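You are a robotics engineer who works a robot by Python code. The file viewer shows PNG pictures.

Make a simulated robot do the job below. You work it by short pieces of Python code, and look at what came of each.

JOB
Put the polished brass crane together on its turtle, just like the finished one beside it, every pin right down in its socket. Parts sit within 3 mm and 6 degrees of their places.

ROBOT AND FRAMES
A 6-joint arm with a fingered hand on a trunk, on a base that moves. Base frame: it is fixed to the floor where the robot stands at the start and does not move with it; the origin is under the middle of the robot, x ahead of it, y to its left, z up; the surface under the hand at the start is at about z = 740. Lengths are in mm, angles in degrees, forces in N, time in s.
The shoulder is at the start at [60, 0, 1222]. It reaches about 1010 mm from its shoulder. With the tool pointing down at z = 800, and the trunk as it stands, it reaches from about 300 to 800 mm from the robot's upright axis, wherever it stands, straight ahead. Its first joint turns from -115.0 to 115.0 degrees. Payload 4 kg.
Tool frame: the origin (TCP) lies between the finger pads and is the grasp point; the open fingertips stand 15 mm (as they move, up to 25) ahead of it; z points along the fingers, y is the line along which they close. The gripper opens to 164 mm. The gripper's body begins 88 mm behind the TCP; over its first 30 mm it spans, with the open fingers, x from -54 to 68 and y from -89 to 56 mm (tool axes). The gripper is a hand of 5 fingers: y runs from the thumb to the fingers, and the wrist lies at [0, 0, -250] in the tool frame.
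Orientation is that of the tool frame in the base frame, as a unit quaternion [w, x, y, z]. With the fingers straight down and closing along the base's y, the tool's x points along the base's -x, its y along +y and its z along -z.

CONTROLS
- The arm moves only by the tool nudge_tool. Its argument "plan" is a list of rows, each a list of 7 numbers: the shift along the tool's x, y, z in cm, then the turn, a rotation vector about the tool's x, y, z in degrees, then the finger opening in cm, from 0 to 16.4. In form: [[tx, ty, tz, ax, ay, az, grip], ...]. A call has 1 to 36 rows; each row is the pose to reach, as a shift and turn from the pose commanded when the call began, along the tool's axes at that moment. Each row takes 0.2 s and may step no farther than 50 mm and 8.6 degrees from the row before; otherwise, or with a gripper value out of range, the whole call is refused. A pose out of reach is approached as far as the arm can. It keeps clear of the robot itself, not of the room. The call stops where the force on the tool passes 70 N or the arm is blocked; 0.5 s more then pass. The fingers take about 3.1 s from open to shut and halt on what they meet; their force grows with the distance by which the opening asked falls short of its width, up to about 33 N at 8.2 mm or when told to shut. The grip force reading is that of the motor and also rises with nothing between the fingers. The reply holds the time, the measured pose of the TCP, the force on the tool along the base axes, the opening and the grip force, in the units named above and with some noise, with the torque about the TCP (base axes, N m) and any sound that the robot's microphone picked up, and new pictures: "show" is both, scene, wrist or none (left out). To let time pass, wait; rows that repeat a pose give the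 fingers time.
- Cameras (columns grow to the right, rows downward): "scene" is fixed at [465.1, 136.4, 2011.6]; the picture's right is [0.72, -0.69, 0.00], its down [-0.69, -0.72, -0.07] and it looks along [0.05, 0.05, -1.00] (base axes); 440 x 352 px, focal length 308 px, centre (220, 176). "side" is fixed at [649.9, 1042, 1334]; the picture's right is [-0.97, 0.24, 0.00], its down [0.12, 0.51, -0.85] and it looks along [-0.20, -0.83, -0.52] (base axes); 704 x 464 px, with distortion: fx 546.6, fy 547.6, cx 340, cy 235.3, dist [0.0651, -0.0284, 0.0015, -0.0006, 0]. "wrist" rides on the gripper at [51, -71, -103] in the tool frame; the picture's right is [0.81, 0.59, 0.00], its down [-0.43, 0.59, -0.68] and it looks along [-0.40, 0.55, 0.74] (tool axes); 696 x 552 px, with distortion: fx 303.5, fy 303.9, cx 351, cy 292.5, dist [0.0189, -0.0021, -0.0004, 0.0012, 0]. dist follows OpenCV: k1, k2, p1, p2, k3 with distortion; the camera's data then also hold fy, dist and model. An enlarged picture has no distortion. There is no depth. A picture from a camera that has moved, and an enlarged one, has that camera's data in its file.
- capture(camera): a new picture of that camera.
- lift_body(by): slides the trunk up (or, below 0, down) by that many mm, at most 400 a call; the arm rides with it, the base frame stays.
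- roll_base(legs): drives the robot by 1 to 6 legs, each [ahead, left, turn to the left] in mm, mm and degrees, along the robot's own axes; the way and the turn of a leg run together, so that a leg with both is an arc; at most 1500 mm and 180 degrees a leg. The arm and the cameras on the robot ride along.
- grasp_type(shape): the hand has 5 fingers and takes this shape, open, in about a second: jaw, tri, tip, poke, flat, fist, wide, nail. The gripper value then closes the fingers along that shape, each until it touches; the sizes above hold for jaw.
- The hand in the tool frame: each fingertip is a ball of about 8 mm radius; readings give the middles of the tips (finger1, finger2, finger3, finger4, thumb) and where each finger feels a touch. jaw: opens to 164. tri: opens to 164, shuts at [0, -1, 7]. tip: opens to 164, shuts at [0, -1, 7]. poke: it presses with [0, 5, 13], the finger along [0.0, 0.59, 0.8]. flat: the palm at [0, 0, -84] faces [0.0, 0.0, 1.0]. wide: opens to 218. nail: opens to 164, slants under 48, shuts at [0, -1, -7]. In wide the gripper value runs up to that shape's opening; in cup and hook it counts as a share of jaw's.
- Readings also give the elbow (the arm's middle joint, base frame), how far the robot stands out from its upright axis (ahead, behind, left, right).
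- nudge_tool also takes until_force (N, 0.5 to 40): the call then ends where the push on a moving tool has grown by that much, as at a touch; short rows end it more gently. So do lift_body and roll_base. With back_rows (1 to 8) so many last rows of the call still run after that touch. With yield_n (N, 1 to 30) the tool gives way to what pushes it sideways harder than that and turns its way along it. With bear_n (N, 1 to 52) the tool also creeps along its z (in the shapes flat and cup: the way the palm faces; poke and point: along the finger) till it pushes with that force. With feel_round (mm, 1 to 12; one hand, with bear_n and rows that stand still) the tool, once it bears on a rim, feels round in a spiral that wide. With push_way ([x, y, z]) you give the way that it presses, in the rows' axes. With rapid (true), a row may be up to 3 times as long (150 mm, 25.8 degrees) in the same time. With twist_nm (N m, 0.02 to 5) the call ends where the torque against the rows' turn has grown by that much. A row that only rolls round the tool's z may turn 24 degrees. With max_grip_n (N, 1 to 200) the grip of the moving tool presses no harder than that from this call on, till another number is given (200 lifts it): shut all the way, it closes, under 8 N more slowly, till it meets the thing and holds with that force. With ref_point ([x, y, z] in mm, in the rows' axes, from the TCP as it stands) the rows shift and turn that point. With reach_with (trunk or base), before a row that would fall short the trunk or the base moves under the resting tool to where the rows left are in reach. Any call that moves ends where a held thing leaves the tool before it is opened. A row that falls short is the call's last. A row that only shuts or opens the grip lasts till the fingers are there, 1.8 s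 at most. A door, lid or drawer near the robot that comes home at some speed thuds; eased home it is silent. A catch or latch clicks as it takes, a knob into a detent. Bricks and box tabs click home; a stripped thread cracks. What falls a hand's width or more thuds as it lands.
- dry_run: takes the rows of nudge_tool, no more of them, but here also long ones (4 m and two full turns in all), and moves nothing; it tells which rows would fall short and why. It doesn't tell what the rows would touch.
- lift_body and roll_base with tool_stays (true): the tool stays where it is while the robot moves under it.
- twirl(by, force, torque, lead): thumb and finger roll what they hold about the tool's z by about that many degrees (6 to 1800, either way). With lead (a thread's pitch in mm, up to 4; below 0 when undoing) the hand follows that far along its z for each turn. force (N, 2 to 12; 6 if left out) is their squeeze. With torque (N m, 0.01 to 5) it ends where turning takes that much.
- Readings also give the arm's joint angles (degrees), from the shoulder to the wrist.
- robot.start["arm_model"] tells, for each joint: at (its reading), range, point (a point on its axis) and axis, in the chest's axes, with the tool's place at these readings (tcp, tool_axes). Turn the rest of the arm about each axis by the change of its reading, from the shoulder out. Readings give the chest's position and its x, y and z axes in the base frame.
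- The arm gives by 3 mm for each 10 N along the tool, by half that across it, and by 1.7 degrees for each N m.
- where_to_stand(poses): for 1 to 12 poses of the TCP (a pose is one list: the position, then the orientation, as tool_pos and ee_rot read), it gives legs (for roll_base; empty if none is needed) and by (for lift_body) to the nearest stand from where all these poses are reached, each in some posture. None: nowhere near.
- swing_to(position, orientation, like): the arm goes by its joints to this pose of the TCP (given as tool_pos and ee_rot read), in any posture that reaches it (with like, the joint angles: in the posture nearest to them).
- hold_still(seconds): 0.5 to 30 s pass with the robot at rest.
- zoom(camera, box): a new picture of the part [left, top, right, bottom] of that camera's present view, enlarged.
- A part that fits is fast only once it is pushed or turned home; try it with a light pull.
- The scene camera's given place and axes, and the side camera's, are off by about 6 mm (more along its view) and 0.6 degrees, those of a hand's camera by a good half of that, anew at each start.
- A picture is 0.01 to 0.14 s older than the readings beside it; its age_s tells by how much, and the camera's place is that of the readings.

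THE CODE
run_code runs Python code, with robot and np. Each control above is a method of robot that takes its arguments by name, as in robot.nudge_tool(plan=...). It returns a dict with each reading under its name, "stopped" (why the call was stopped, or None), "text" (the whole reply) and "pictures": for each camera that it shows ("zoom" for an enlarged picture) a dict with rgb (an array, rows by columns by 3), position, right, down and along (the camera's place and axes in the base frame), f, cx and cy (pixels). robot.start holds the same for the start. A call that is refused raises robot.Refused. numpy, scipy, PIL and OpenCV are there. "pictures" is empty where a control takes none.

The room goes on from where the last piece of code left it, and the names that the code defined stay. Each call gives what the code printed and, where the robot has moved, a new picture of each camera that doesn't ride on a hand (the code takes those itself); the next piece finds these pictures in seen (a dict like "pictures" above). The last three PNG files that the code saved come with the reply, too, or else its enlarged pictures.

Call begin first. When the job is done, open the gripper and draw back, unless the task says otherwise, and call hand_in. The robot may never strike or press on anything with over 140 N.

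Request:
begin()

```text
The code runs in /workdir/runs/start0.
t: 0.0
tool_pos: [518.9, -15.0, 1076.9]
ee_rot: [0.0, 0.0, 1.0, -0.001]
force: [-0.9, 0.6, -0.4]
wrist_torque: [0.01, -0.02, -0.01]
finger_gap: 163.6
grasp_force: 0.0
shape: jaw
fingertips: [[85.2, -27.7, 6.4], [53.1, 72.6, 7.2], [-53.0, 73.6, 7.0], [-84.6, -27.9, 6.8], [0.3, -90.1, 7.7]]
joint angles: [2.0, 13.8, 0.0, 115.8, 0.0, 50.4, -92.0]
elbow: [178.7, -3.0, 1555.0]
trunk travel left (down, up): [-750.0, 240.0]
robot x, y, heading: [-1.0, -2.2, 0.2]
stands out: [616.0, 308.0, 308.0, 308.0]
chest position: [1.2, 1.0, 1221.6]
chest axes: [[1.0, 0.0, -0.0012], [0.0, 1.0, -0.0008], [0.0012, 0.0008, 1.0]]
at 0 s; pictures: scene, side
```

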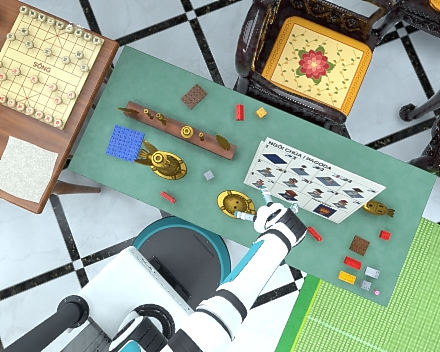

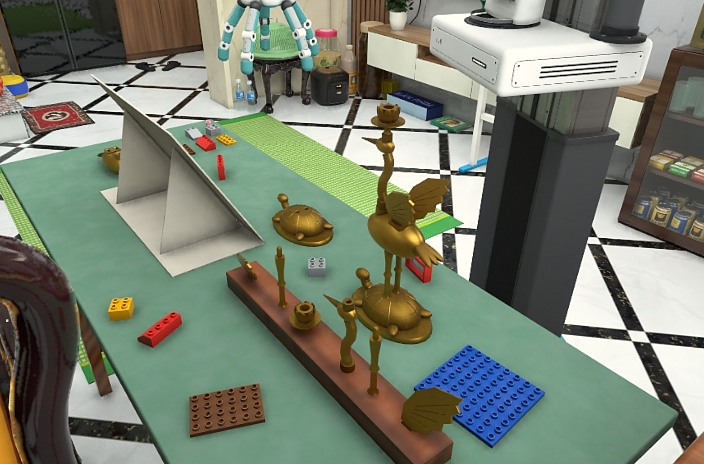

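```python
from PIL import Image
import json
print({k:v for k,v in robot.start.items() if k not in ('pictures','text')})
def save(p,name):
    Image.fromarray(np.asarray(p['rgb']).astype(np.uint8)).save(name)
r=robot.zoom(camera='side',box=[300,80,500,360]); save(r['pictures']['zoom'],'z1.png'); print({k:v for k,v in r['pictures']['zoom'].items() if k!='rgb'}, r['pictures']['zoom']['rgb'].shape)
r=robot.zoom(camera='side',box=[210,230,480,464]); save(r['pictures']['zoom'],'z2.png')
r=robot.zoom(camera='scene',box=[100,70,270,230]); save(r['pictures']['zoom'],'z3.png')
```

```text
{'stopped': None, 't': 0.0, 'tool_pos': [518.9, -15.0, 1076.9], 'ee_rot': [0.0, 0.0, 1.0, -0.001], 'force': [-0.9, 0.6, -0.4], 'wrist_torque': [0.01, -0.02, -0.01], 'finger_gap': 163.6, 'grasp_force': 0.0, 'shape': 'jaw', 'fingertips': [[85.2, -27.7, 6.4], [53.1, 72.6, 7.2], [-53.0, 73.6, 7.0], [-84.6, -27.9, 6.8], [0.3, -90.1, 7.7]], 'joint angles': [2.0, 13.8, 0.0, 115.8, 0.0, 50.4, -92.0], 'elbow': [178.7, -3.0, 1555.0], 'trunk travel left (down, up)': [-750.0, 240.0], 'robot x, y, heading': [-1.0, -2.2, 0.2], 'stands out': [616.0, 308.0, 308.0, 308.0], 'chest position': [1.2, 1.0, 1221.6], 'chest axes': [[1.0, 0.0, -0.0012], [0.0, 1.0, -0.0008], [0.0012, 0.0008, 1.0]], 'arm_model': {'at': [2.0, 13.77, 0.0, 115.84, -0.01, 50.39, -92.0], 'range': [[-112.0, 112.0], [-18.0, 155.0], [0.0, 0.0], [2.0, 147.0], [-164.0, 164.0], [-81.0, 81.0], [-172.0, 172.0]], 'point': [[58.7, -0.9, -99.6], [58.6, -1.0, 0.4], [83.6, -2.0, 103.2], [179.9, -5.5, 333.9], [304.4, -9.8, 281.6], [516.2, -17.1, 106.6], [516.3, -17.0, 36.6]], 'axis': [[0.0012, 0.0008, -1.0], [0.0349, 0.9994, 0.0008], [0.0, 0.0, 0.0], [0.0349, 0.9994, 0.0008], [0.7707, -0.0264, -0.6367], [0.0348, 0.9994, 0.0007], [0.0012, 0.0007, -1.0]], 'slides':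 [False, False, False, False, False, False, False], 'tcp': [516.5, -16.9, -143.4], 'tool_axes': [[-1.0, 0.0, -0.0012], [0.0, 1.0, 0.0007], [0.0012, 0.0007, -1.0]]}}
{'position': array([ 649.9, 1042. , 1334. ]), 'right': array([-0.9709,  0.2397,  0.    ]), 'down': array([ 0.125 ,  0.5063, -0.8533]), 'along': array([-0.2045, -0.8284, -0.5215]), 'f': 905.0, 'cx': 253.2, 'cy': 255.5, 'age_s': 0.056} (461, 704, 3)
at 0 s; pictures: z1.png, z2.png, z3.png
```

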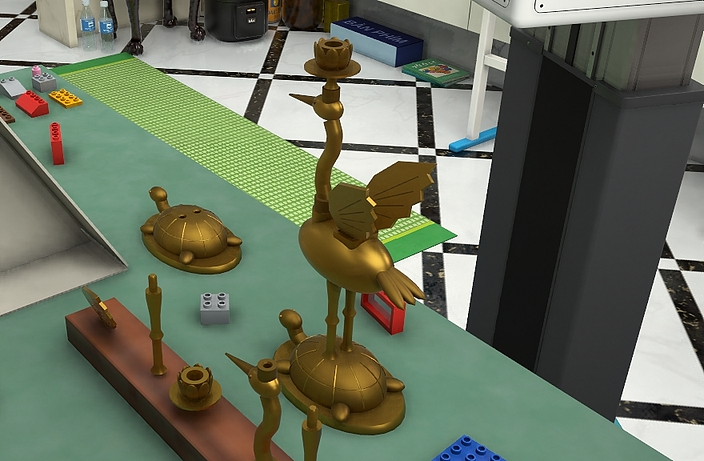

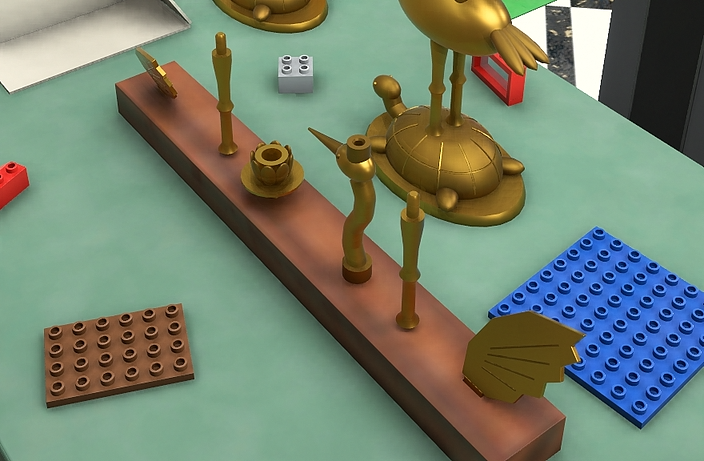

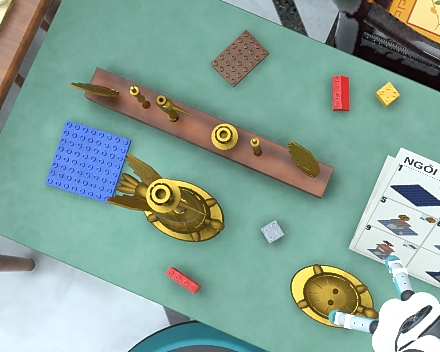

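```python
r=robot.zoom(camera='scene',box=[330,170,420,242]); save(r['pictures']['zoom'],'z1.png'); 
r=robot.zoom(camera='side',box=[70,110,190,190]); save(r['pictures']['zoom'],'z2.png')
r=robot.capture(camera='wrist'); save(r['pictures']['wrist'],'z3.png'); print({k:v for k,v in r['pictures']['wrist'].items() if k!='rgb'})
print(r['text'])
```

```text
{'position': array([ 467.7,  -85.3, 1181. ]), 'right': array([-8.090e-01,  5.877e-01,  7.000e-04]), 'down': array([0.4335, 0.5959, 0.676 ]), 'along': array([ 0.3969,  0.5473, -0.7369]), 'f': 303.5, 'cx': 351.0, 'cy': 292.5, 'fy': 303.9, 'dist': array([ 0.0189, -0.0021, -0.0004,  0.0012,  0.    ]), 'model': 'radial', 'age_s': 0.051}
taken
at 0 s; pictures: z1.png, z2.png, z3.png
```

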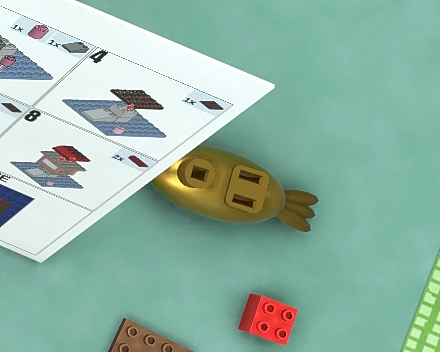

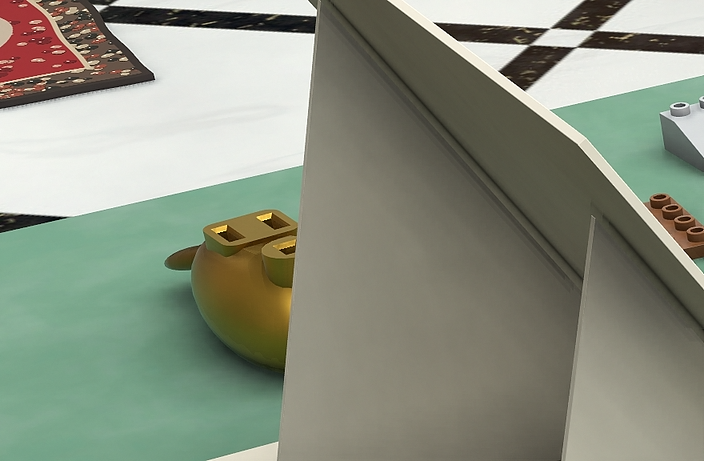

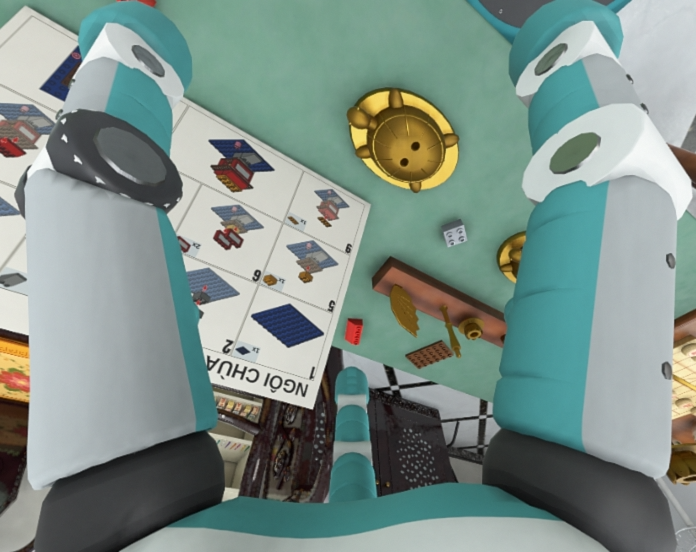

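```python
import cv2, time
from scipy.spatial.transform import Rotation as Rot
np.set_printoptions(precision=2,suppress=True,linewidth=160)
S={'r':robot.start}
def q2R(q): return Rot.from_quat([q[1],q[2],q[3],q[0]]).as_matrix()
def R2q(R):
    x,y,z,w=Rot.from_matrix(R).as_quat(); return [w,x,y,z]
def upd(r):
    if 'tool_pos' in r: S['r']=r
    return r
def pose(): 
    r=S['r']; return np.array(r['tool_pos'],float), q2R(r['ee_rot'])
def ray(p,u,v):
    if 'dist' in p and p.get('dist') is not None:
        K=np.array([[p['f'],0,p['cx']],[0,p.get('fy',p['f']),p['cy']],[0,0,1.]])
        x,y=cv2.undistortPoints(np.array([[[u,v]]],float),K,np.array(p['dist'],float))[0,0]
    else:
        x,y=(u-p['cx'])/p['f'],(v-p['cy'])/p.get('fy',p['f'])
    d=np.array(p['along'])+x*np.array(p['right'])+y*np.array(p['down'])
    return np.array(p['position'],float), d/np.linalg.norm(d)
def atz(p,u,v,z):
    o,d=ray(p,u,v); return o+d*(z-o[2])/d[2]
def proj(p,X):
    X=np.atleast_2d(np.array(X,float))-np.array(p['position'])
    c=np.stack([X@np.array(p['right']),X@np.array(p['down']),X@np.array(p['along'])],1)
    K=np.array([[p['f'],0,p['cx']],[0,p.get('fy',p['f']),p['cy']],[0,0,1.]])
    d=np.array(p['dist'],float) if p.get('dist') is not None else np.zeros(5)
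    return cv2.projectPoints(c,np.zeros(3),np.zeros(3),K,d)[0][:,0].squeeze()
def tri(obs):
    A=np.zeros((3,3));b=np.zeros(3);rs=[]
    for p,u,v in obs:
        o,d=ray(p,u,v);M=np.eye(3)-np.outer(d,d);A+=M;b+=M@o;rs.append((o,M))
    X=np.linalg.solve(A,b)
    return X,np.array([np.linalg.norm(M@(X-o)) for o,M in rs])
P={}
def zoom(cam,box,name):
    r=robot.zoom(camera=cam,box=[int(round(b)) for b in box]); p=r['pictures']['zoom']; P[name]=p; save(p,name+'.png'); return p
def cap(cam,name):
    r=robot.capture(camera=cam); p=r['pictures'][cam]; P[name]=p; save(p,name+'.png'); return p
sc=robot.start['pictures']['scene']; sd=robot.start['pictures']['side']
print({k:v for k,v in sc.items() if k!='rgb'})
for n,uv in dict(tabNL=(69,168),tabFL=(122,46),tabFR=(437,175),tabNR=(386,307)).items(): print(n,atz(sc,*uv,740))
zoom('side',[335,95,452,172],'a1');zoom('side',[345,165,462,242],'a2');zoom('side',[335,225,500,350],'a3')
```

```text
{'position': array([ 465.1,  136.4, 2011.6]), 'right': array([ 0.72, -0.69,  0.  ]), 'down': array([-0.69, -0.72, -0.07]), 'along': array([ 0.05,  0.05, -1.  ]), 'f': 307.9, 'cx': 220.0, 'cy': 176.0, 'age_s': 0.097}
tabNL [ 99.24 659.18 740.  ]
tabFL [612.04 890.53 740.  ]
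tabFR [1175.97 -420.89  740.  ]
tabNR [ 640.08 -643.16  740.  ]
at 0 s; pictures: a1.png, a2.png, a3.png
```

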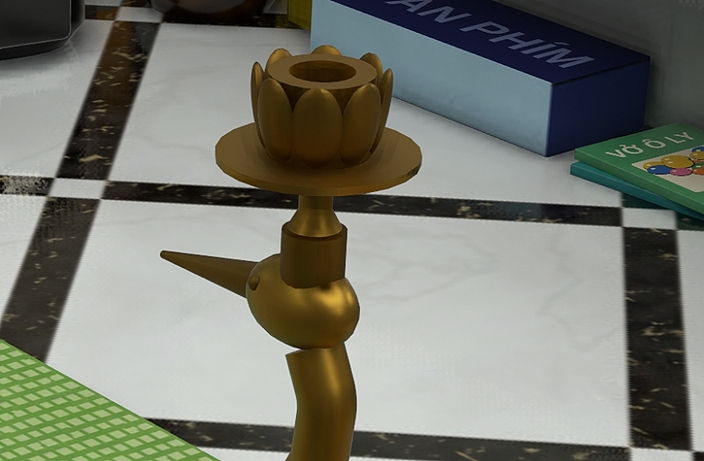

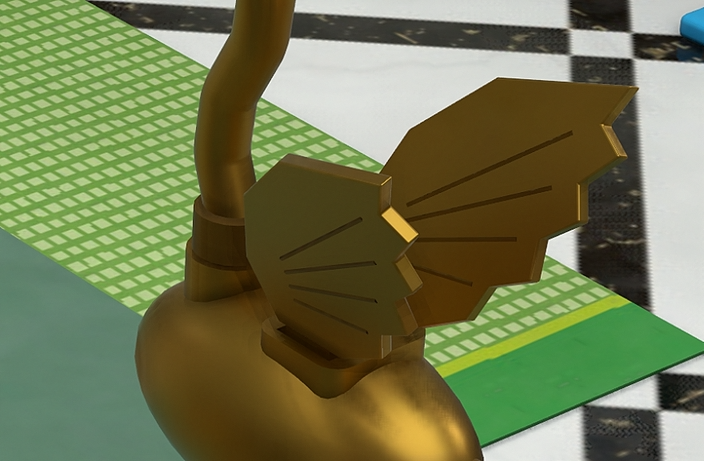

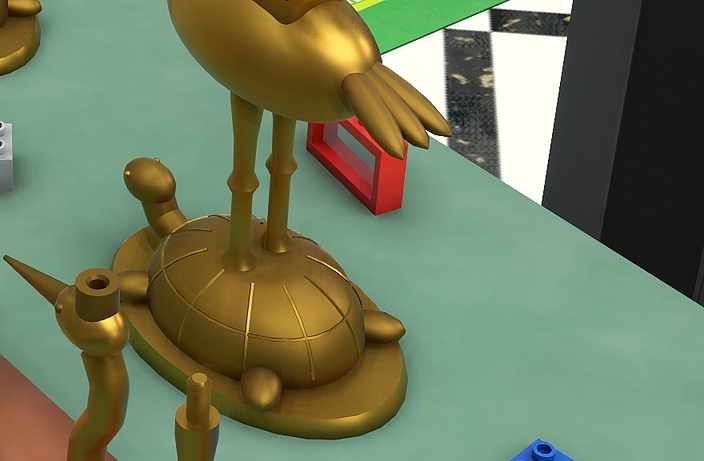

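```python
zoom('side',[215,235,332,312],'b1');zoom('side',[280,285,430,405],'b2');zoom('side',[370,375,487,452],'b3')
```

```text
at 0 s; pictures: b1.png, b2.png, b3.png
```

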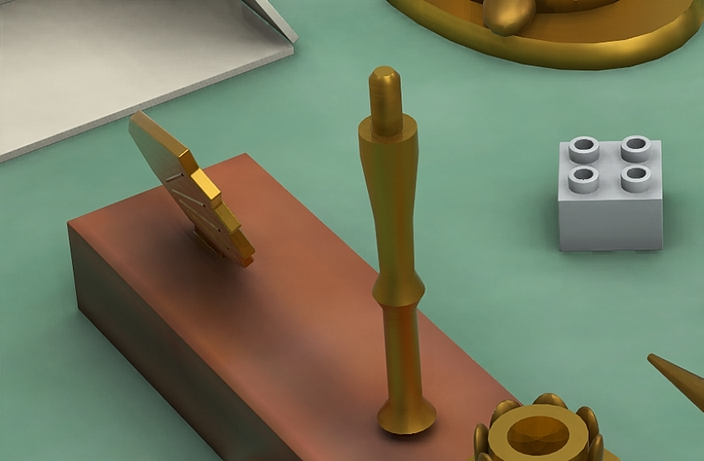

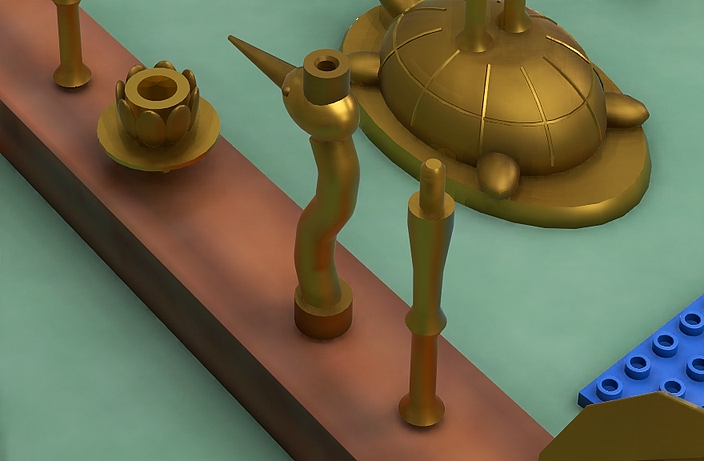

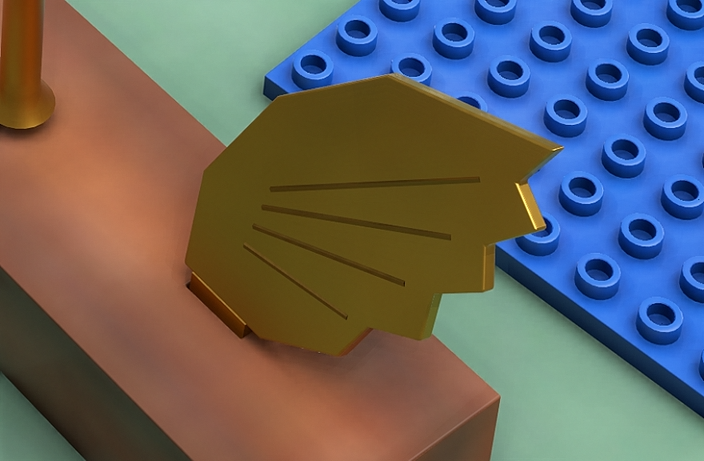

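```python
zoom('scene',[110,88,183,146],'c1');zoom('scene',[170,108,243,166],'c2');p=zoom('scene',[125,132,198,190],'c3')
print({k:v for k,v in p.items() if k!='rgb'})
np.set_printoptions(precision=4); print(p['right'],p['down'],p['along']); np.set_printoptions(precision=2)
```

```text
{'position': array([ 465.1,  136.4, 2011.6]), 'right': array([ 0.72, -0.69,  0.  ]), 'down': array([-0.69, -0.72, -0.07]), 'along': array([ 0.05,  0.05, -1.  ]), 'f': 1855.7, 'cx': 572.6, 'cy': 266.4, 'age_s': 0.097}
[ 0.7194 -0.6946  0.    ] [-0.6929 -0.7177 -0.0696] [ 0.0483  0.0501 -0.9976]
at 0 s; pictures: c1.png, c2.png, c3.png
```

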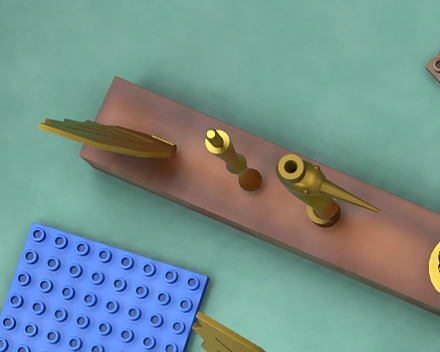

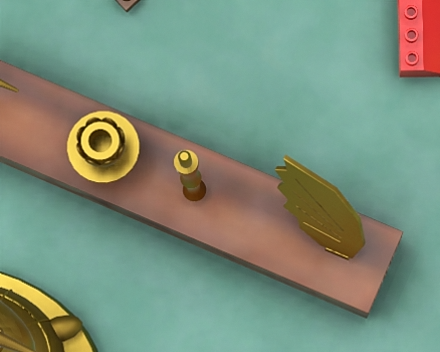

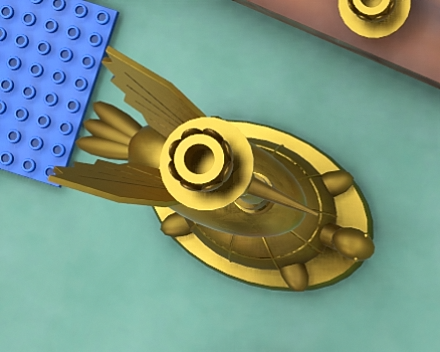

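```python
def T(name,*o):
    X,e=tri([(P[n],u,v) for n,u,v in o]); print(name,X,e); return X
T('legA top',('b1',384,72),('c2',185,155));T('legA base',('b1',406,418),('c2',194,190))
T('legB top',('b2',432,164),('c1',211,134));T('legB base',('b2',421,410),('c1',250,179))
T('neck top',('b2',326,63),('c1',291,166));T('beak',('b2',230,38),('c1',379,211));T('neck base',('b2',323,320),('c1',323,211))
T('lotus top',('b2',157,86),('c2',100,139))
T('model lotus',('a1',322,71),('c3',198,159));T('model beak',('a1',162,254),('c3',319,214))
T('rack corner',('b1',68,222),('c2',402,233));T('rack corner',('b1',247,153),('c2',367,314));T('rack corner',('b3',499,397),('c1',80,154))
T('wingB tip',('b3',562,148),('c1',39,125))
T('model turtle head',('a3',149,179),('c3',352,242))
zoom('side',[250,180,367,257],'d1');zoom('scene',[200,176,273,234],'d2')
p=zoom('wrist',[330,75,470,200],'d3');print(p['f'])
```

```text
legA top [575.25 354.47 894.75] [1.55 1.55]
legA base [574.93 354.39 785.59] [0.74 0.74]
legB top [488.23 560.79 894.76] [1.39 1.39]
legB base [488.43 561.21 786.61] [1.42 1.42]
neck top [509.45 510.45 900.01] [1.56 1.56]
beak [530.58 459.67 876.24] [1.26 1.26]
neck base [509.25 511.59 785.27] [0.92 0.92]
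lotus top [550.11 414.38 823.06] [1.46 1.46]
model lotus [ 411.92  350.86 1093.52] [0.71 0.71]
model beak [ 434.1   299.29 1032.14] [1.08 1.08]
rack corner [655.56 237.3  782.45] [0.31 0.31]
rack corner [600.93 214.43 782.74] [0.15 0.15]
rack corner [417.63 654.37 783.88] [1.73 1.73]
wingB tip [414.17 656.16 855.35] [1.87 1.87]
model turtle head [430.34 310.44 791.58] [0.36 0.36]
1352.1
at 0 s; pictures: d1.png, d2.png, d3.png
```

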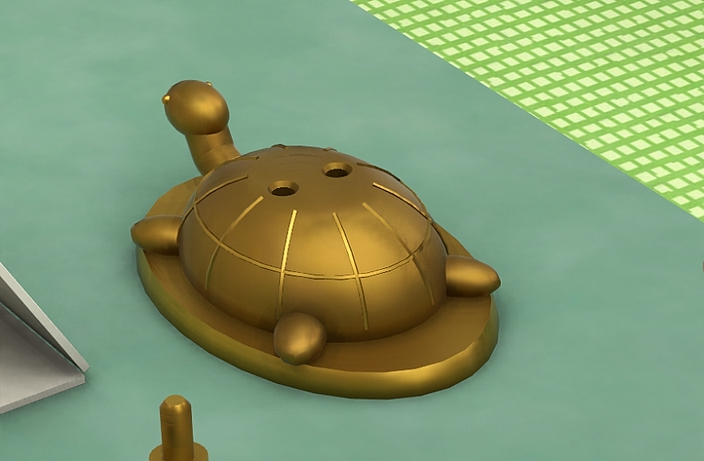

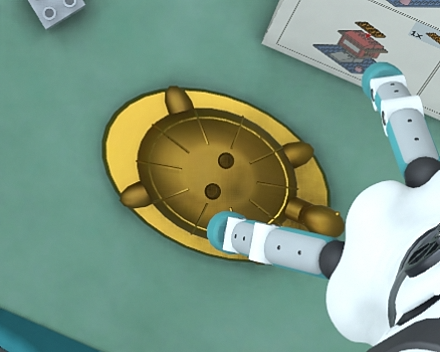

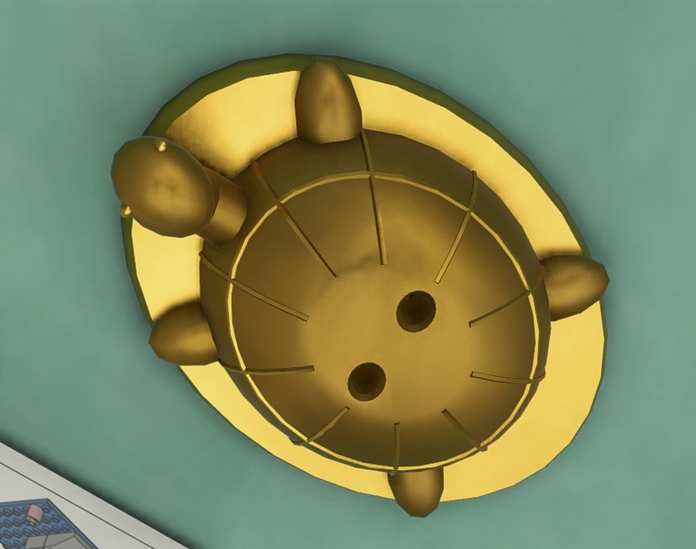

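```python
h1=T('hole far',('d1',283,188),('d2',226,160),('d3',366,381));h2=T('hole near',('d1',337,170),('d2',213,191),('d3',416,310))
print(np.linalg.norm(h1-h2),np.degrees(np.arctan2(*(h1-h2)[[1,0]])))
T('head',('d1',196,107),('d3',162,186))
zoom('scene',[330,170,420,242],'e1');zoom('side',[70,110,190,190],'e2')
T('slot a',('e1',250,177),('e2',223,233));T('slot b',('e1',243,201),('e2',273,220))
T('leaf top R',('e1',274,84),('d1',0,0)) if 0 else None
P['sc']=sc;P['sd']=sd
T('leaf topL',('sc',267,138),('sd',166,135));T('leaf topR',('sc',386,187),('sd',91,74));T('leaf botL',('sc',244,182),('sd',262,243))
for s in ['tri','tip','nail']:
    r=upd(robot.grasp_type(shape=s)); print(s,r['fingertips'],r['finger_gap'])
print(r['text'])
```

```text
hole far [498.92  69.67 789.73] [2.52 5.51 5.54]
hole near [478.56  61.07 789.72] [2.35 5.57 5.59]
22.096636269908174 22.904786530613205
head [516.19  -8.15 785.84] [2.41 2.41]
slot a [ 897.41 -325.67  803.06] [2.8 2.8]
slot b [ 878.59 -334.76  803.67] [2.01 2.01]
leaf topL [ 715.45  169.38 1012.18] [4.04 4.04]
leaf topR [ 874.64 -211.74 1016.95] [0.35 0.35]
leaf botL [579.7  113.68 755.06] [0.29 0.29]
tri [[111.2, -36.3, -9.4], [53.1, 72.6, 7.2], [-53.0, 73.6, 7.0], [-111.0, -35.4, -9.6], [0.3, -90.1, 7.7]] 163.6
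tip [[111.9, -36.4, -11.1], [53.1, 72.6, 7.2], [-53.0, 73.6, 7.0], [-111.8, -36.3, -10.0], [0.3, -90.1, 7.7]] 163.8
nail [[111.9, -36.4, -11.1], [53.1, 72.6, 7.2], [-53.0, 73.6, 7.0], [-111.8, -36.3, -10.0], [0.3, -90.1, 7.7]] 163.8
t: 2.7
tool_pos: [518.7, -14.9, 1077.2]
ee_rot: [0.0, 0.0, 1.0, -0.001]
force: [0.6, 0.3, 0.7]
wrist_torque: [0.02, -0.03, -0.03]
finger_gap: 163.8
grasp_force: 0.1
shape: nail
fingertips: [[111.9, -36.4, -11.1], [53.1, 72.6, 7.2], [-53.0, 73.6, 7.0], [-111.8, -36.3, -10.0], [0.3, -90.1, 7.7]]
joint angles: [2.0, 13.8, 0.0, 115.8, -0.1, 50.5, -91.9]
elbow: [178.7, -3.0, 1555.0]
trunk travel left (down, up): [-750.0, 240.0]
robot x, y, heading: [-1.0, -2.2, 0.2]
stands out: [644.0, 308.0, 308.0, 308.0]
chest position: [1.2, 1.0, 1221.6]
chest axes: [[1.0, 0.0, -0.0012], [0.0, 1.0, -0.0008], [0.0012, 0.0008, 1.0]]
at 3 s; pictures: scene, side, e1.png, e2.png
```

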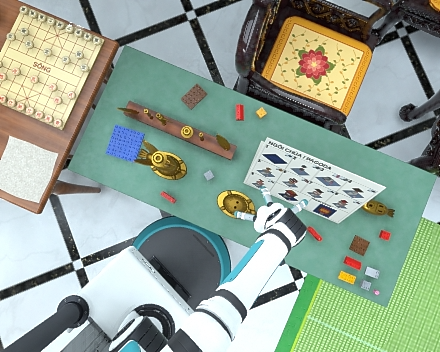

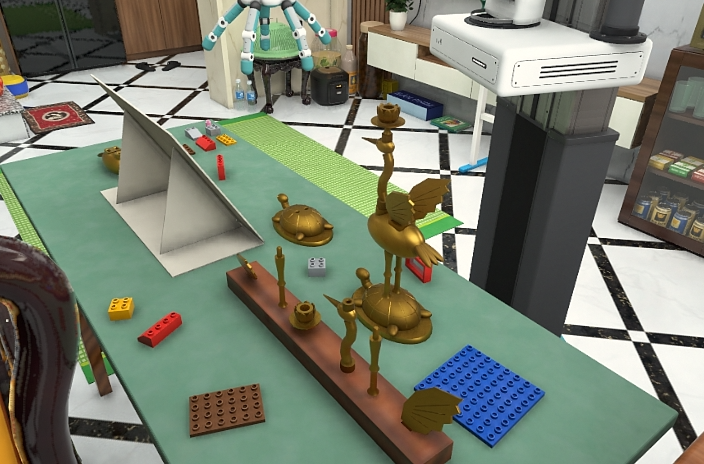

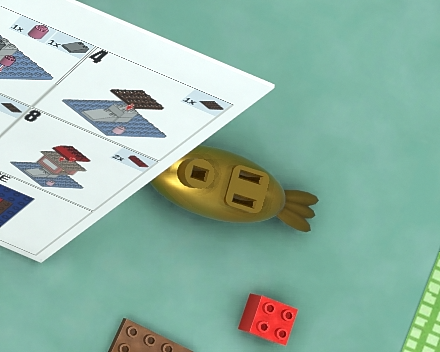

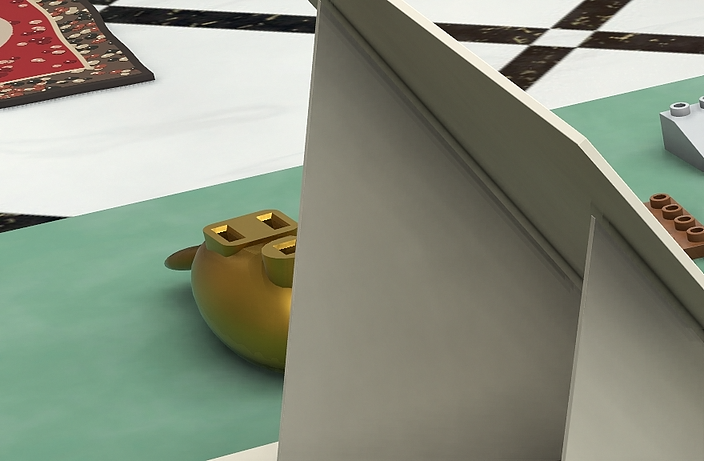

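```python
def grip(g,n=1,**k):
    r=upd(robot.nudge_tool(plan=[[0,0,0,0,0,0,g/10.]]*n,**k)); S['g']=g; return r
for s in ['nail','tip','tri','jaw']:
    upd(robot.grasp_type(shape=s))
    for g in [90,60,40,20,10]:
        r=grip(g,3); print(s,g,r['finger_gap'],r['fingertips'],r['grasp_force'])
    if s in('nail','tip','jaw'):
        zoom('side',[190,0,360,120],'s_'+s)
print(r['text'])
```

```text
nail 90 90.2 [[112.6, -35.3, -10.8], [30.4, 42.2, 6.6], [-31.2, 43.1, 7.4], [-113.1, -35.7, -10.6], [-0.3, -53.6, 6.0]] 0.1
nail 60 56.5 [[112.7, -37.0, -10.8], [21.2, 29.2, -0.8], [-21.0, 29.3, -0.3], [-112.4, -36.7, -11.2], [0.1, -36.2, -1.0]] 0.0
nail 40 40.4 [[111.3, -35.6, -9.0], [17.3, 23.1, -7.6], [-17.1, 24.0, -7.9], [-111.2, -35.5, -9.1], [0.1, -28.0, -7.8]] 0.2
nail 20 19.5 [[113.3, -37.5, -10.8], [10.2, 13.1, -7.4], [-9.7, 14.1, -7.3], [-111.2, -35.5, -9.1], [0.3, -18.4, -7.0]] 0.0
nail 10 10.0 [[111.8, -36.7, -10.0], [8.1, 9.4, -6.2], [-8.5, 9.7, -6.8], [-109.0, -34.3, -8.2], [-0.7, -13.5, -7.8]] 0.1
tip 90 89.6 [[111.3, -35.8, -9.0], [31.1, 42.9, 6.2], [-30.8, 42.9, 6.0], [-111.2, -36.3, -9.4], [0.4, -52.8, 7.4]] 0.1
tip 60 60.3 [[113.4, -36.6, -10.7], [22.2, 31.4, 6.9], [-22.3, 30.2, 6.9], [-112.5, -35.1, -10.1], [-0.7, -38.5, 6.5]] 0.0
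tip 40 40.4 [[111.4, -36.4, -8.6], [15.7, 22.5, 5.9], [-15.7, 21.8, 6.2], [-110.9, -36.5, -10.2], [0.0, -28.3, 6.0]] 0.0
tip 20 20.2 [[107.5, -34.9, -4.2], [9.9, 13.1, 6.3], [-10.2, 14.1, 6.3], [-109.2, -35.0, -7.0], [0.1, -17.6, 6.3]] 0.2
tip 10 9.9 [[112.4, -36.0, -10.2], [9.1, 9.3, 7.1], [-8.0, 10.0, 6.6], [-111.2, -36.9, -7.6], [0.4, -12.8, 5.8]] 0.1
tri 90 90.2 [[112.4, -37.2, -10.2], [30.1, 43.0, 6.5], [-31.4, 43.8, 6.4], [-112.3, -35.7, -9.9], [0.4, -54.2, 7.0]] 0.1
tri 60 60.8 [[111.1, -36.2, -9.9], [22.0, 31.3, 6.9], [-22.3, 31.3, 6.4], [-112.7, -37.0, -11.2], [0.2, -38.2, 5.7]] 0.1
tri 40 39.6 [[113.0, -35.8, -10.9], [15.9, 22.0, 5.7], [-16.3, 21.5, 5.8], [-111.1, -35.5, -9.0], [-1.1, -27.7, 6.0]] 0.0
tri 20 20.1 [[111.0, -35.9, -9.4], [9.1, 12.8, 5.6], [-9.9, 13.7, 5.9], [-111.1, -35.5, -9.0], [-0.2, -15.9, 6.7]] 0.2
tri 10 9.1 [[112.9, -36.9, -11.3], [7.8, 10.6, 6.4], [-7.7, 10.5, 6.7], [-113.0, -36.7, -11.3], [0.3, -11.6, 7.0]] 0.1
jaw 90 89.9 [[49.2, -16.3, 6.6], [31.2, 43.0, 6.5], [-31.8, 42.7, 7.4], [-49.4, -17.0, 7.3], [-0.2, -52.9, 7.2]] 0.0
jaw 60 59.5 [[35.4, -11.0, 5.9], [21.9, 30.1, 5.4], [-20.6, 30.4, 6.1], [-35.3, -12.0, 6.1], [-0.5, -35.8, 5.7]] 0.0
jaw 40 37.1 [[21.2, -6.9, 3.7], [11.7, 17.4, 4.5], [-12.7, 17.2, 3.4], [-19.4, -6.3, 4.1], [0.2, -23.9, 4.4]] 0.2
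jaw 20 20.8 [[17.5, -5.1, 7.0], [11.2, 15.1, 6.7], [-11.2, 14.0, 6.3], [-17.3, -6.8, 6.2], [0.5, -18.0, 6.9]] 0.0
jaw 10 11.2 [[12.0, -4.1, 6.0], [7.0, 10.1, 6.0], [-7.5, 11.1, 5.9], [-11.6, -4.7, 6.8], [-0.1, -12.5, 6.1]] 0.1
t: 42.6
tool_pos: [517.0, -16.7, 1078.4]
ee_rot: [0.0, 0.0, 1.0, -0.001]
force: [0.3, 0.9, -0.1]
mean force: [-0.03, 0.13, 0.13]
wrist_torque: [0.0, 0.04, -0.02]
finger_gap: 11.2
grasp_force: 0.1
shape: jaw
fingertips: [[12.0, -4.1, 6.0], [7.0, 10.1, 6.0], [-7.5, 11.1, 5.9], [-11.6, -4.7, 6.8], [-0.1, -12.5, 6.1]]
joint angles: [2.1, 13.5, 0.0, 116.0, -0.1, 50.5, -92.0]
elbow: [179.4, -3.0, 1559.7]
joints allow a turn about the tool's z of: [260.0, -80.0]
trunk travel left (down, up): [-750.0, 240.0]
robot x, y, heading: [-1.0, -2.2, 0.2]
stands out: [576.0, 308.0, 308.0, 308.0]
chest position: [1.2, 1.0, 1221.6]
chest axes: [[1.0, 0.0, -0.0012], [0.0, 1.0, -0.0008], [0.0012, 0.0008, 1.0]]
at 43 s; pictures: scene, side, s_nail.png, s_tip.png, s_jaw.png
```

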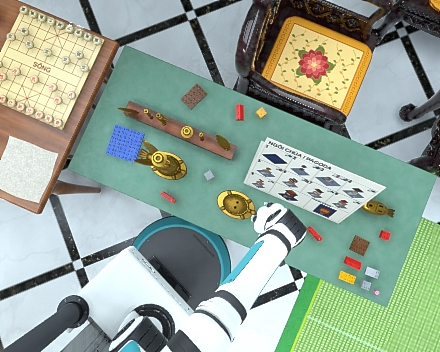

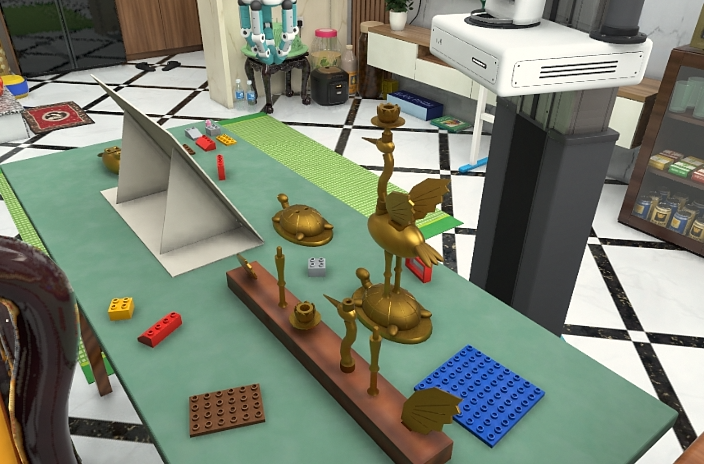

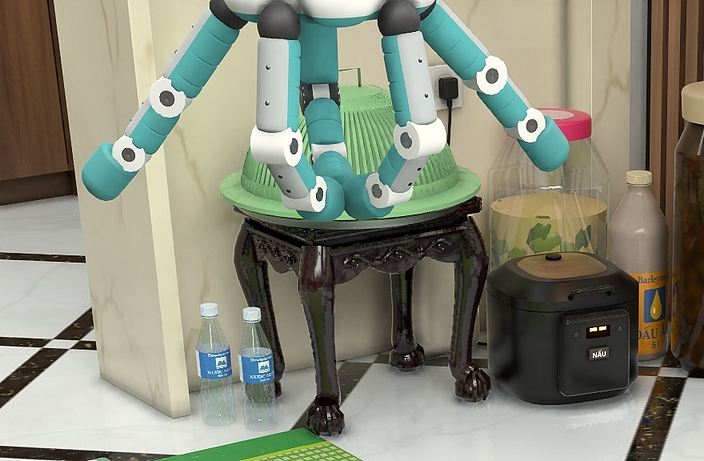

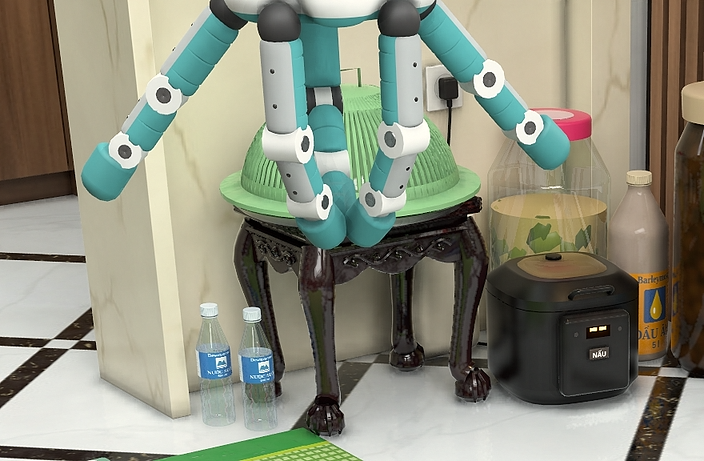

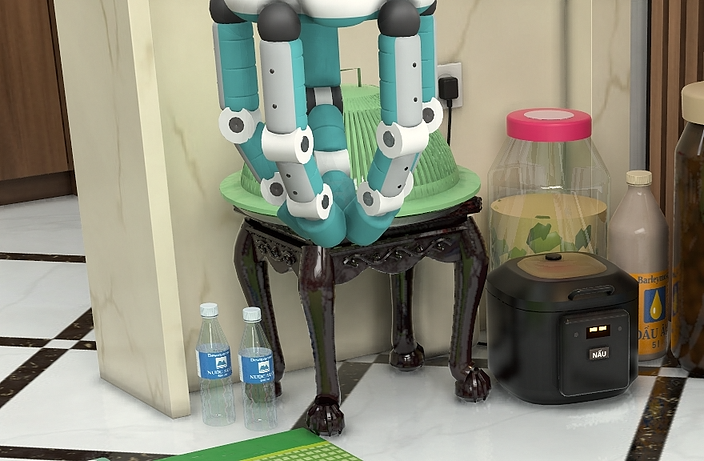

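```python
def Rz(a): return Rot.from_euler('z',a,degrees=True).as_matrix()
R0=np.diag([-1.,1,-1])
def Rd(yaw,tilt=0,tdir=0):
    # tool down with yaw; tilt: fingers point toward azimuth tdir by tilt deg
    ax=np.array([np.sin(np.radians(tdir)),-np.cos(np.radians(tdir)),0])
    return Rot.from_rotvec(ax*np.radians(tilt)).as_matrix()@Rz(yaw)@R0
def rows_to(p0,Ra,p1,Rb,g,mm=30,deg=6,smooth=True):
    d=Ra.T@(np.array(p1,float)-p0); rv=np.degrees(Rot.from_matrix(Ra.T@Rb).as_rotvec())
    n=max(1,int(np.ceil(max(np.linalg.norm(d)/mm,np.linalg.norm(rv)/deg)*(1.3 if smooth else 1))))
    s=np.arange(1,n+1)/n
    if smooth and n>3: s=0.5*s+0.5*(3*s**2-2*s**3)
    return [list(d*k/10)+list(rv*k)+[g/10.] for k in s]
def brief(r):
    p,R=np.array(r['tool_pos']),q2R(r['ee_rot'])
    print('pos',p,'z',R[:,2].round(3).tolist(),'yaw %.1f'%np.degrees(np.arctan2(-R[1,0],-R[0,0])),'F',r.get('mean force',r['force']),'gap',r['finger_gap'],'gf',r['grasp_force'],'stop',r['stopped'])
def goto(p,R=None,g=None,mm=30,deg=6,hold=0,quiet=False,**k):
    if g is None: g=S['g']
    S['g']=g
    for it in range(4):
        p0,Ra=pose()
        if R is None: R=Ra
        rows=rows_to(p0,Ra,p,R,g,mm,deg)
        rows+= [rows[-1]]*hold
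        r=upd(robot.nudge_tool(plan=rows[:36],**k))
        if len(rows)<=36 or r['stopped']: break
    if not quiet or r['stopped']: brief(r)
    return r
def zoomat(cam,X,name,w=None,ref=None):
    if ref is None: ref=robot.capture(camera=cam)['pictures'][cam]
    u,v=proj(ref,X); H,W=ref['rgb'].shape[:2]
    if w is None: w=W/6
    h=w*H/W
    l=np.clip(u-w/2,0,W-w);t=np.clip(v-h/2,0,H-h)
    r=robot.zoom(camera=cam,box=[int(round(x)) for x in (l,t,l+w,t+h)]); p=r['pictures']['zoom']; p['cam']=cam; P[name]=p
    return p
print(Rd(0,20,0)[:,2])
TUR=np.array([489,65,790.]); BR=tri([(P['b1'],609,163),(P['z3'] if 'z3' in P else P['d2'],62,4)])[0]; print(BR)
upd(robot.grasp_type(shape='tri')); S['g']=160
r=goto([470,40,960],Rd(0),g=160)
print(r['text'])
cap('wrist','w0')
```

```text
[ 0.34  0.   -0.94]
[494.2  225.05 768.68]
pos [469.9  40.4 961.7] z [0.0, -0.002, -1.0] yaw -0.0 F [0.9, -0.4, 0.5] gap 160.2 gf 0.0 stop None
t: 45.5
tool_pos: [469.9, 40.4, 961.7]
ee_rot: [0.0, 0.0, 1.0, -0.001]
force: [0.9, -0.4, 0.5]
wrist_torque: [-0.02, 0.0, 0.01]
finger_gap: 160.2
grasp_force: 0.0
shape: tri
fingertips: [[112.1, -35.6, -9.6], [51.5, 70.8, 7.6], [-50.8, 71.0, 7.0], [-110.3, -36.2, -8.6], [-0.3, -88.4, 7.1]]
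joint angles: [-5.5, 21.5, 0.0, 126.8, -0.2, 31.8, -84.4]
elbow: [223.8, 15.5, 1534.8]
joints allow a turn about the tool's z of: [250.0, -80.0]
trunk travel left (down, up): [-750.0, 240.0]
robot x, y, heading: [-1.0, -2.2, 0.2]
stands out: [594.0, 308.0, 308.0, 308.0]
chest position: [1.3, 1.3, 1221.6]
chest axes: [[1.0, 0.0, -0.0013], [0.0, 1.0, -0.001], [0.0013, 0.001, 1.0]]
at 45 s; pictures: scene, side, w0.png
```

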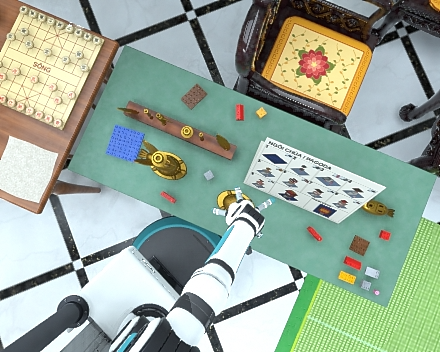

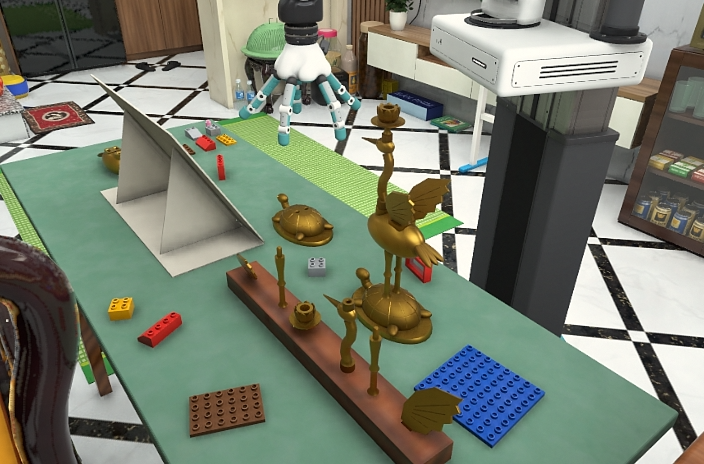

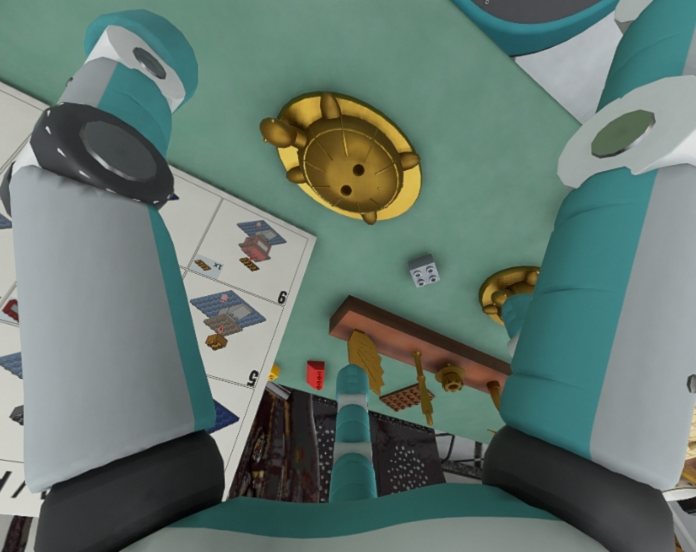

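```python
def ortho(p,c,half,n=300,th=0.):
    # top view on the plane z=c[2]; picture up = +x (turned by th), picture left = +y
    s=(np.arange(n)+.5)/n*2*half-half
    a,b=np.meshgrid(-s,-s,indexing='ij')
    X=np.stack([a,b,0*a],-1).reshape(-1,3)@Rz(th).T+np.array(c)
    uv=proj(p,X).reshape(n,n,2).astype(np.float32)
    return cv2.remap(np.asarray(p['rgb']).astype(np.uint8),uv[...,0],uv[...,1],cv2.INTER_CUBIC)
def sheet(ims,name,cols=3):
    h=max(i.shape[0] for i in ims);w=max(i.shape[1] for i in ims);rows=(len(ims)+cols-1)//cols
    o=np.zeros((rows*h,cols*w,3),np.uint8)
    for k,i in enumerate(ims): o[k//cols*h:k//cols*h+i.shape[0],k%cols*w:k%cols*w+i.shape[1]]=i
    Image.fromarray(o).save(name+'.png')
CAL=[]
def calshot(tag):
    r=upd(robot.hold_still(seconds=0.5))
    ref=robot.capture(camera='wrist')['pictures']['wrist']; P[tag]=ref
    zoomat('wrist',TUR,tag+'t',ref=ref)
    u,v=proj(ref,[490,218,765])
    if 0<u<696 and 0<v<552: zoomat('wrist',[490,218,765],tag+'b',ref=ref)
    CAL.append((tag,pose()))
    print(tag,ref['position'],pose()[0],pose()[1].T@(ref['position']-pose()[0]))
calshot('k0')
for i,(p,R) in enumerate([([480,60,860],Rd(0)),([480,60,880],Rd(60)),([480,60,880],Rd(-60)),([480,60,880],Rd(-120)),([480,60,880],Rd(-180)),([480,60,880],Rd(-240))]):
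    goto(p,R); calshot('k%d'%(i+1))
sheet([ortho(P[t+'t'],TUR,30) for t,_ in CAL],'sh',4)
```

```text
k0 [ 417.8  -30.5 1065.8] [470.   40.3 962. ] [  52.2   -71.01 -103.66]
pos [480.9  60.  859.6] z [-0.002, 0.002, -1.0] yaw 0.0 F [0.2, 0.1, 0.3] gap 160.2 gf 0.1 stop None
k1 [430.3 -10.4 964.1] [481.1  60.  859.8] [  50.8   -70.19 -104.44]
pos [480.5  61.4 878.9] z [-0.003, -0.002, -1.0] yaw 60.0 F [0.1, -0.2, 0.2] gap 160.2 gf 0.1 stop None
k2 [513.9 -19.5 981.7] [480.5  61.4 878.8] [  53.35  -69.42 -102.88]
pos [477.8  59.3 876.6] z [0.004, 0.002, -1.0] yaw -59.7 F [-0.1, 0.5, -0.6] gap 160.2 gf 0.0 stop None
k3 [392.1  68.5 982.3] [477.7  59.3 876.7] [  51.21  -68.4  -106.12]
pos [481.1  59.8 882.9] z [-0.004, -0.005, -1.0] yaw -120.1 F [-0.8, -0.4, -0.1] gap 160.2 gf 0.0 stop None
k4 [446.2 139.7 986.9] [481.1  59.9 882.8] [  51.01  -70.26 -104.33]
pos [480.4  59.1 879.2] z [-0.002, 0.004, -1.0] yaw 179.7 F [0.4, 0.5, -0.5] gap 160.2 gf 0.0 stop None
k5 [532.  129.9 983.6] [480.4  59.2 879.1] [  51.11  -71.11 -104.46]
pos [479.7  62.  879.5] z [-0.003, 0.006, -1.0] yaw 120.1 F [0.5, -0.4, -0.2] gap 160.2 gf 0.0 stop None
k6 [566.6  52.5 984.1] [479.8  61.9 879.5] [  51.1   -70.29 -104.94]
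at 69 s; pictures: scene, side, sh.png
```

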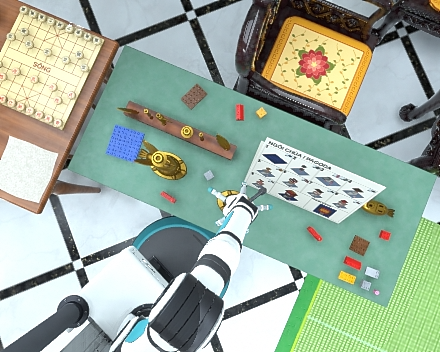

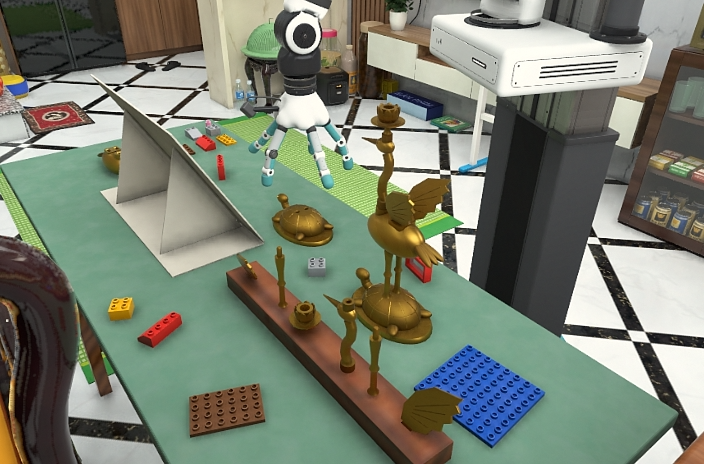

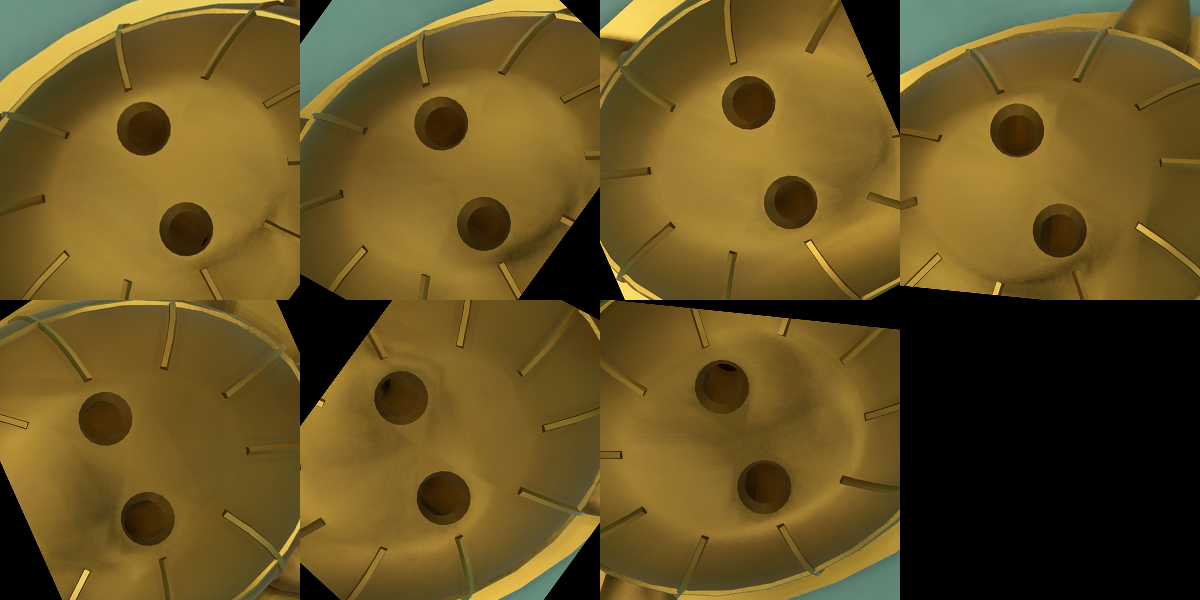

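```python
from scipy.optimize import least_squares
from scipy import ndimage as ndi
def o2w(c,half,n,col,row,th=0.):
    return np.array(c)+Rz(th)@np.array([-((row+.5)/n*2*half-half),-((col+.5)/n*2*half-half),0])
def fitcirc(im,c0,r0,dr=6,sign=1):
    g=ndi.gaussian_filter(im.astype(float).sum(2),1.0); c=np.array(c0,float)
    for it in range(3):
        a=np.linspace(0,2*np.pi,72,endpoint=False); rr=np.linspace(r0-dr,r0+dr,49)
        V=ndi.map_coordinates(g,[c[1]+np.outer(np.sin(a),rr),c[0]+np.outer(np.cos(a),rr)],order=1)
        D=np.gradient(V,axis=1); D=np.abs(D) if sign==0 else D*sign
        k=rr[D.argmax(1)]; pts=c+np.stack([np.cos(a),np.sin(a)],1)*k[:,None]
        s=least_squares(lambda x:np.hypot(*(pts-x[:2]).T)-x[2],[*c,r0],loss='cauchy',f_scale=.5); c=s.x[:2]; r0=s.x[2]; dr=max(dr*.7,3)
    return c,r0,np.median(np.abs(s.fun))
def holes(p,c=TUR):
    im=ortho(p,c,30); g=ndi.gaussian_filter(im.astype(float).sum(2),2)
    yy,xx=np.mgrid[-35:36,-35:36]; rr=np.hypot(xx,yy); k=(rr<25)/ (rr<25).sum()-((rr>29)&(rr<35))/((rr>29)&(rr<35)).sum()
    f=cv2.filter2D(g,-1,k); f[ndi.minimum_filter(im.astype(float).sum(2),60)<5]=0
    out=[]
    for i in range(2):
        y,x=np.unravel_index(f.argmin(),f.shape); f[max(0,y-50):y+50,max(0,x-50):x+50]=0
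        cc,r,e=fitcirc(im,(x,y),27); out.append((o2w(c,30,300,*cc),r*.2,e))
    out.sort(key=lambda o:-o[0][0]); return out
OBS=[]
for t,ps in CAL:
    hs=holes(P[t+'t']); print(t,[(h[0][:2],round(h[1],2),round(h[2],2)) for h in hs])
    for j,h in enumerate(hs): OBS.append((t,j,P[t+'t'],proj(P[t+'t'],h[0]),ps))
for t,ps in CAL:
    p=P[t]; Rc=np.stack([p['right'],p['down'],p['along']],1); print(t,(ps[1].T@Rc).round(4).ravel().tolist(), P[t+'t']['position']-p['position'])
```

```text
k0 [(array([493.25,  66.23]), np.float64(5.38), np.float64(0.13)), (array([473.17,  57.76]), np.float64(5.38), np.float64(0.13))]
k1 [(array([494.29,  66.76]), np.float64(5.37), np.float64(0.13)), (array([474.23,  58.23]), np.float64(5.39), np.float64(0.12))]
k2 [(array([498.46,  65.27]), np.float64(5.33), np.float64(0.13)), (array([478.51,  56.87]), np.float64(5.33), np.float64(0.13))]
k3 [(array([492.92,  71.57]), np.float64(5.37), np.float64(0.13)), (array([472.88,  63.06]), np.float64(5.37), np.float64(0.13))]
k4 [(array([495.24,  73.91]), np.float64(5.36), np.float64(0.13)), (array([475.23,  65.42]), np.float64(5.38), np.float64(0.14))]
k5 [(array([499.4 ,  74.75]), np.float64(5.38), np.float64(0.13)), (array([479.38,  66.26]), np.float64(5.38), np.float64(0.14))]
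k6 [(array([501.6,  70.6]), np.float64(5.4), np.float64(0.13)), (array([481.56,  62.14]), np.float64(5.39), np.float64(0.11))]
k0 [0.8086, -0.4343, -0.397, 0.5884, 0.5937, 0.5488, -0.0026, -0.6774, 0.7356] [0. 0. 0.]
k1 [0.8099, -0.4314, -0.3974, 0.5866, 0.5955, 0.5489, -0.0002, -0.6777, 0.7354] [0. 0. 0.]
k2 [0.8075, -0.4342, -0.3994, 0.5899, 0.5927, 0.5482, -0.0013, -0.6783, 0.7348] [0. 0. 0.]
k3 [0.8085, -0.4331, -0.3986, 0.5886, 0.5951, 0.5472, 0.0002, -0.6769, 0.7361] [0. 0. 0.]
k4 [0.8088, -0.4324, -0.3987, 0.5881, 0.5952, 0.5477, 0.0005, -0.6775, 0.7356] [0. 0. 0.]
k5 [0.8098, -0.4316, -0.3975, 0.5868, 0.5964, 0.5479, 0.0007, -0.6768, 0.7361] [0. 0. 0.]
k6 [0.807, -0.4353, -0.399, 0.5905, 0.5928, 0.5476, -0.0018, -0.6776, 0.7355] [0. 0. 0.]
at 69 s; pictures: none, as the robot has not moved
```

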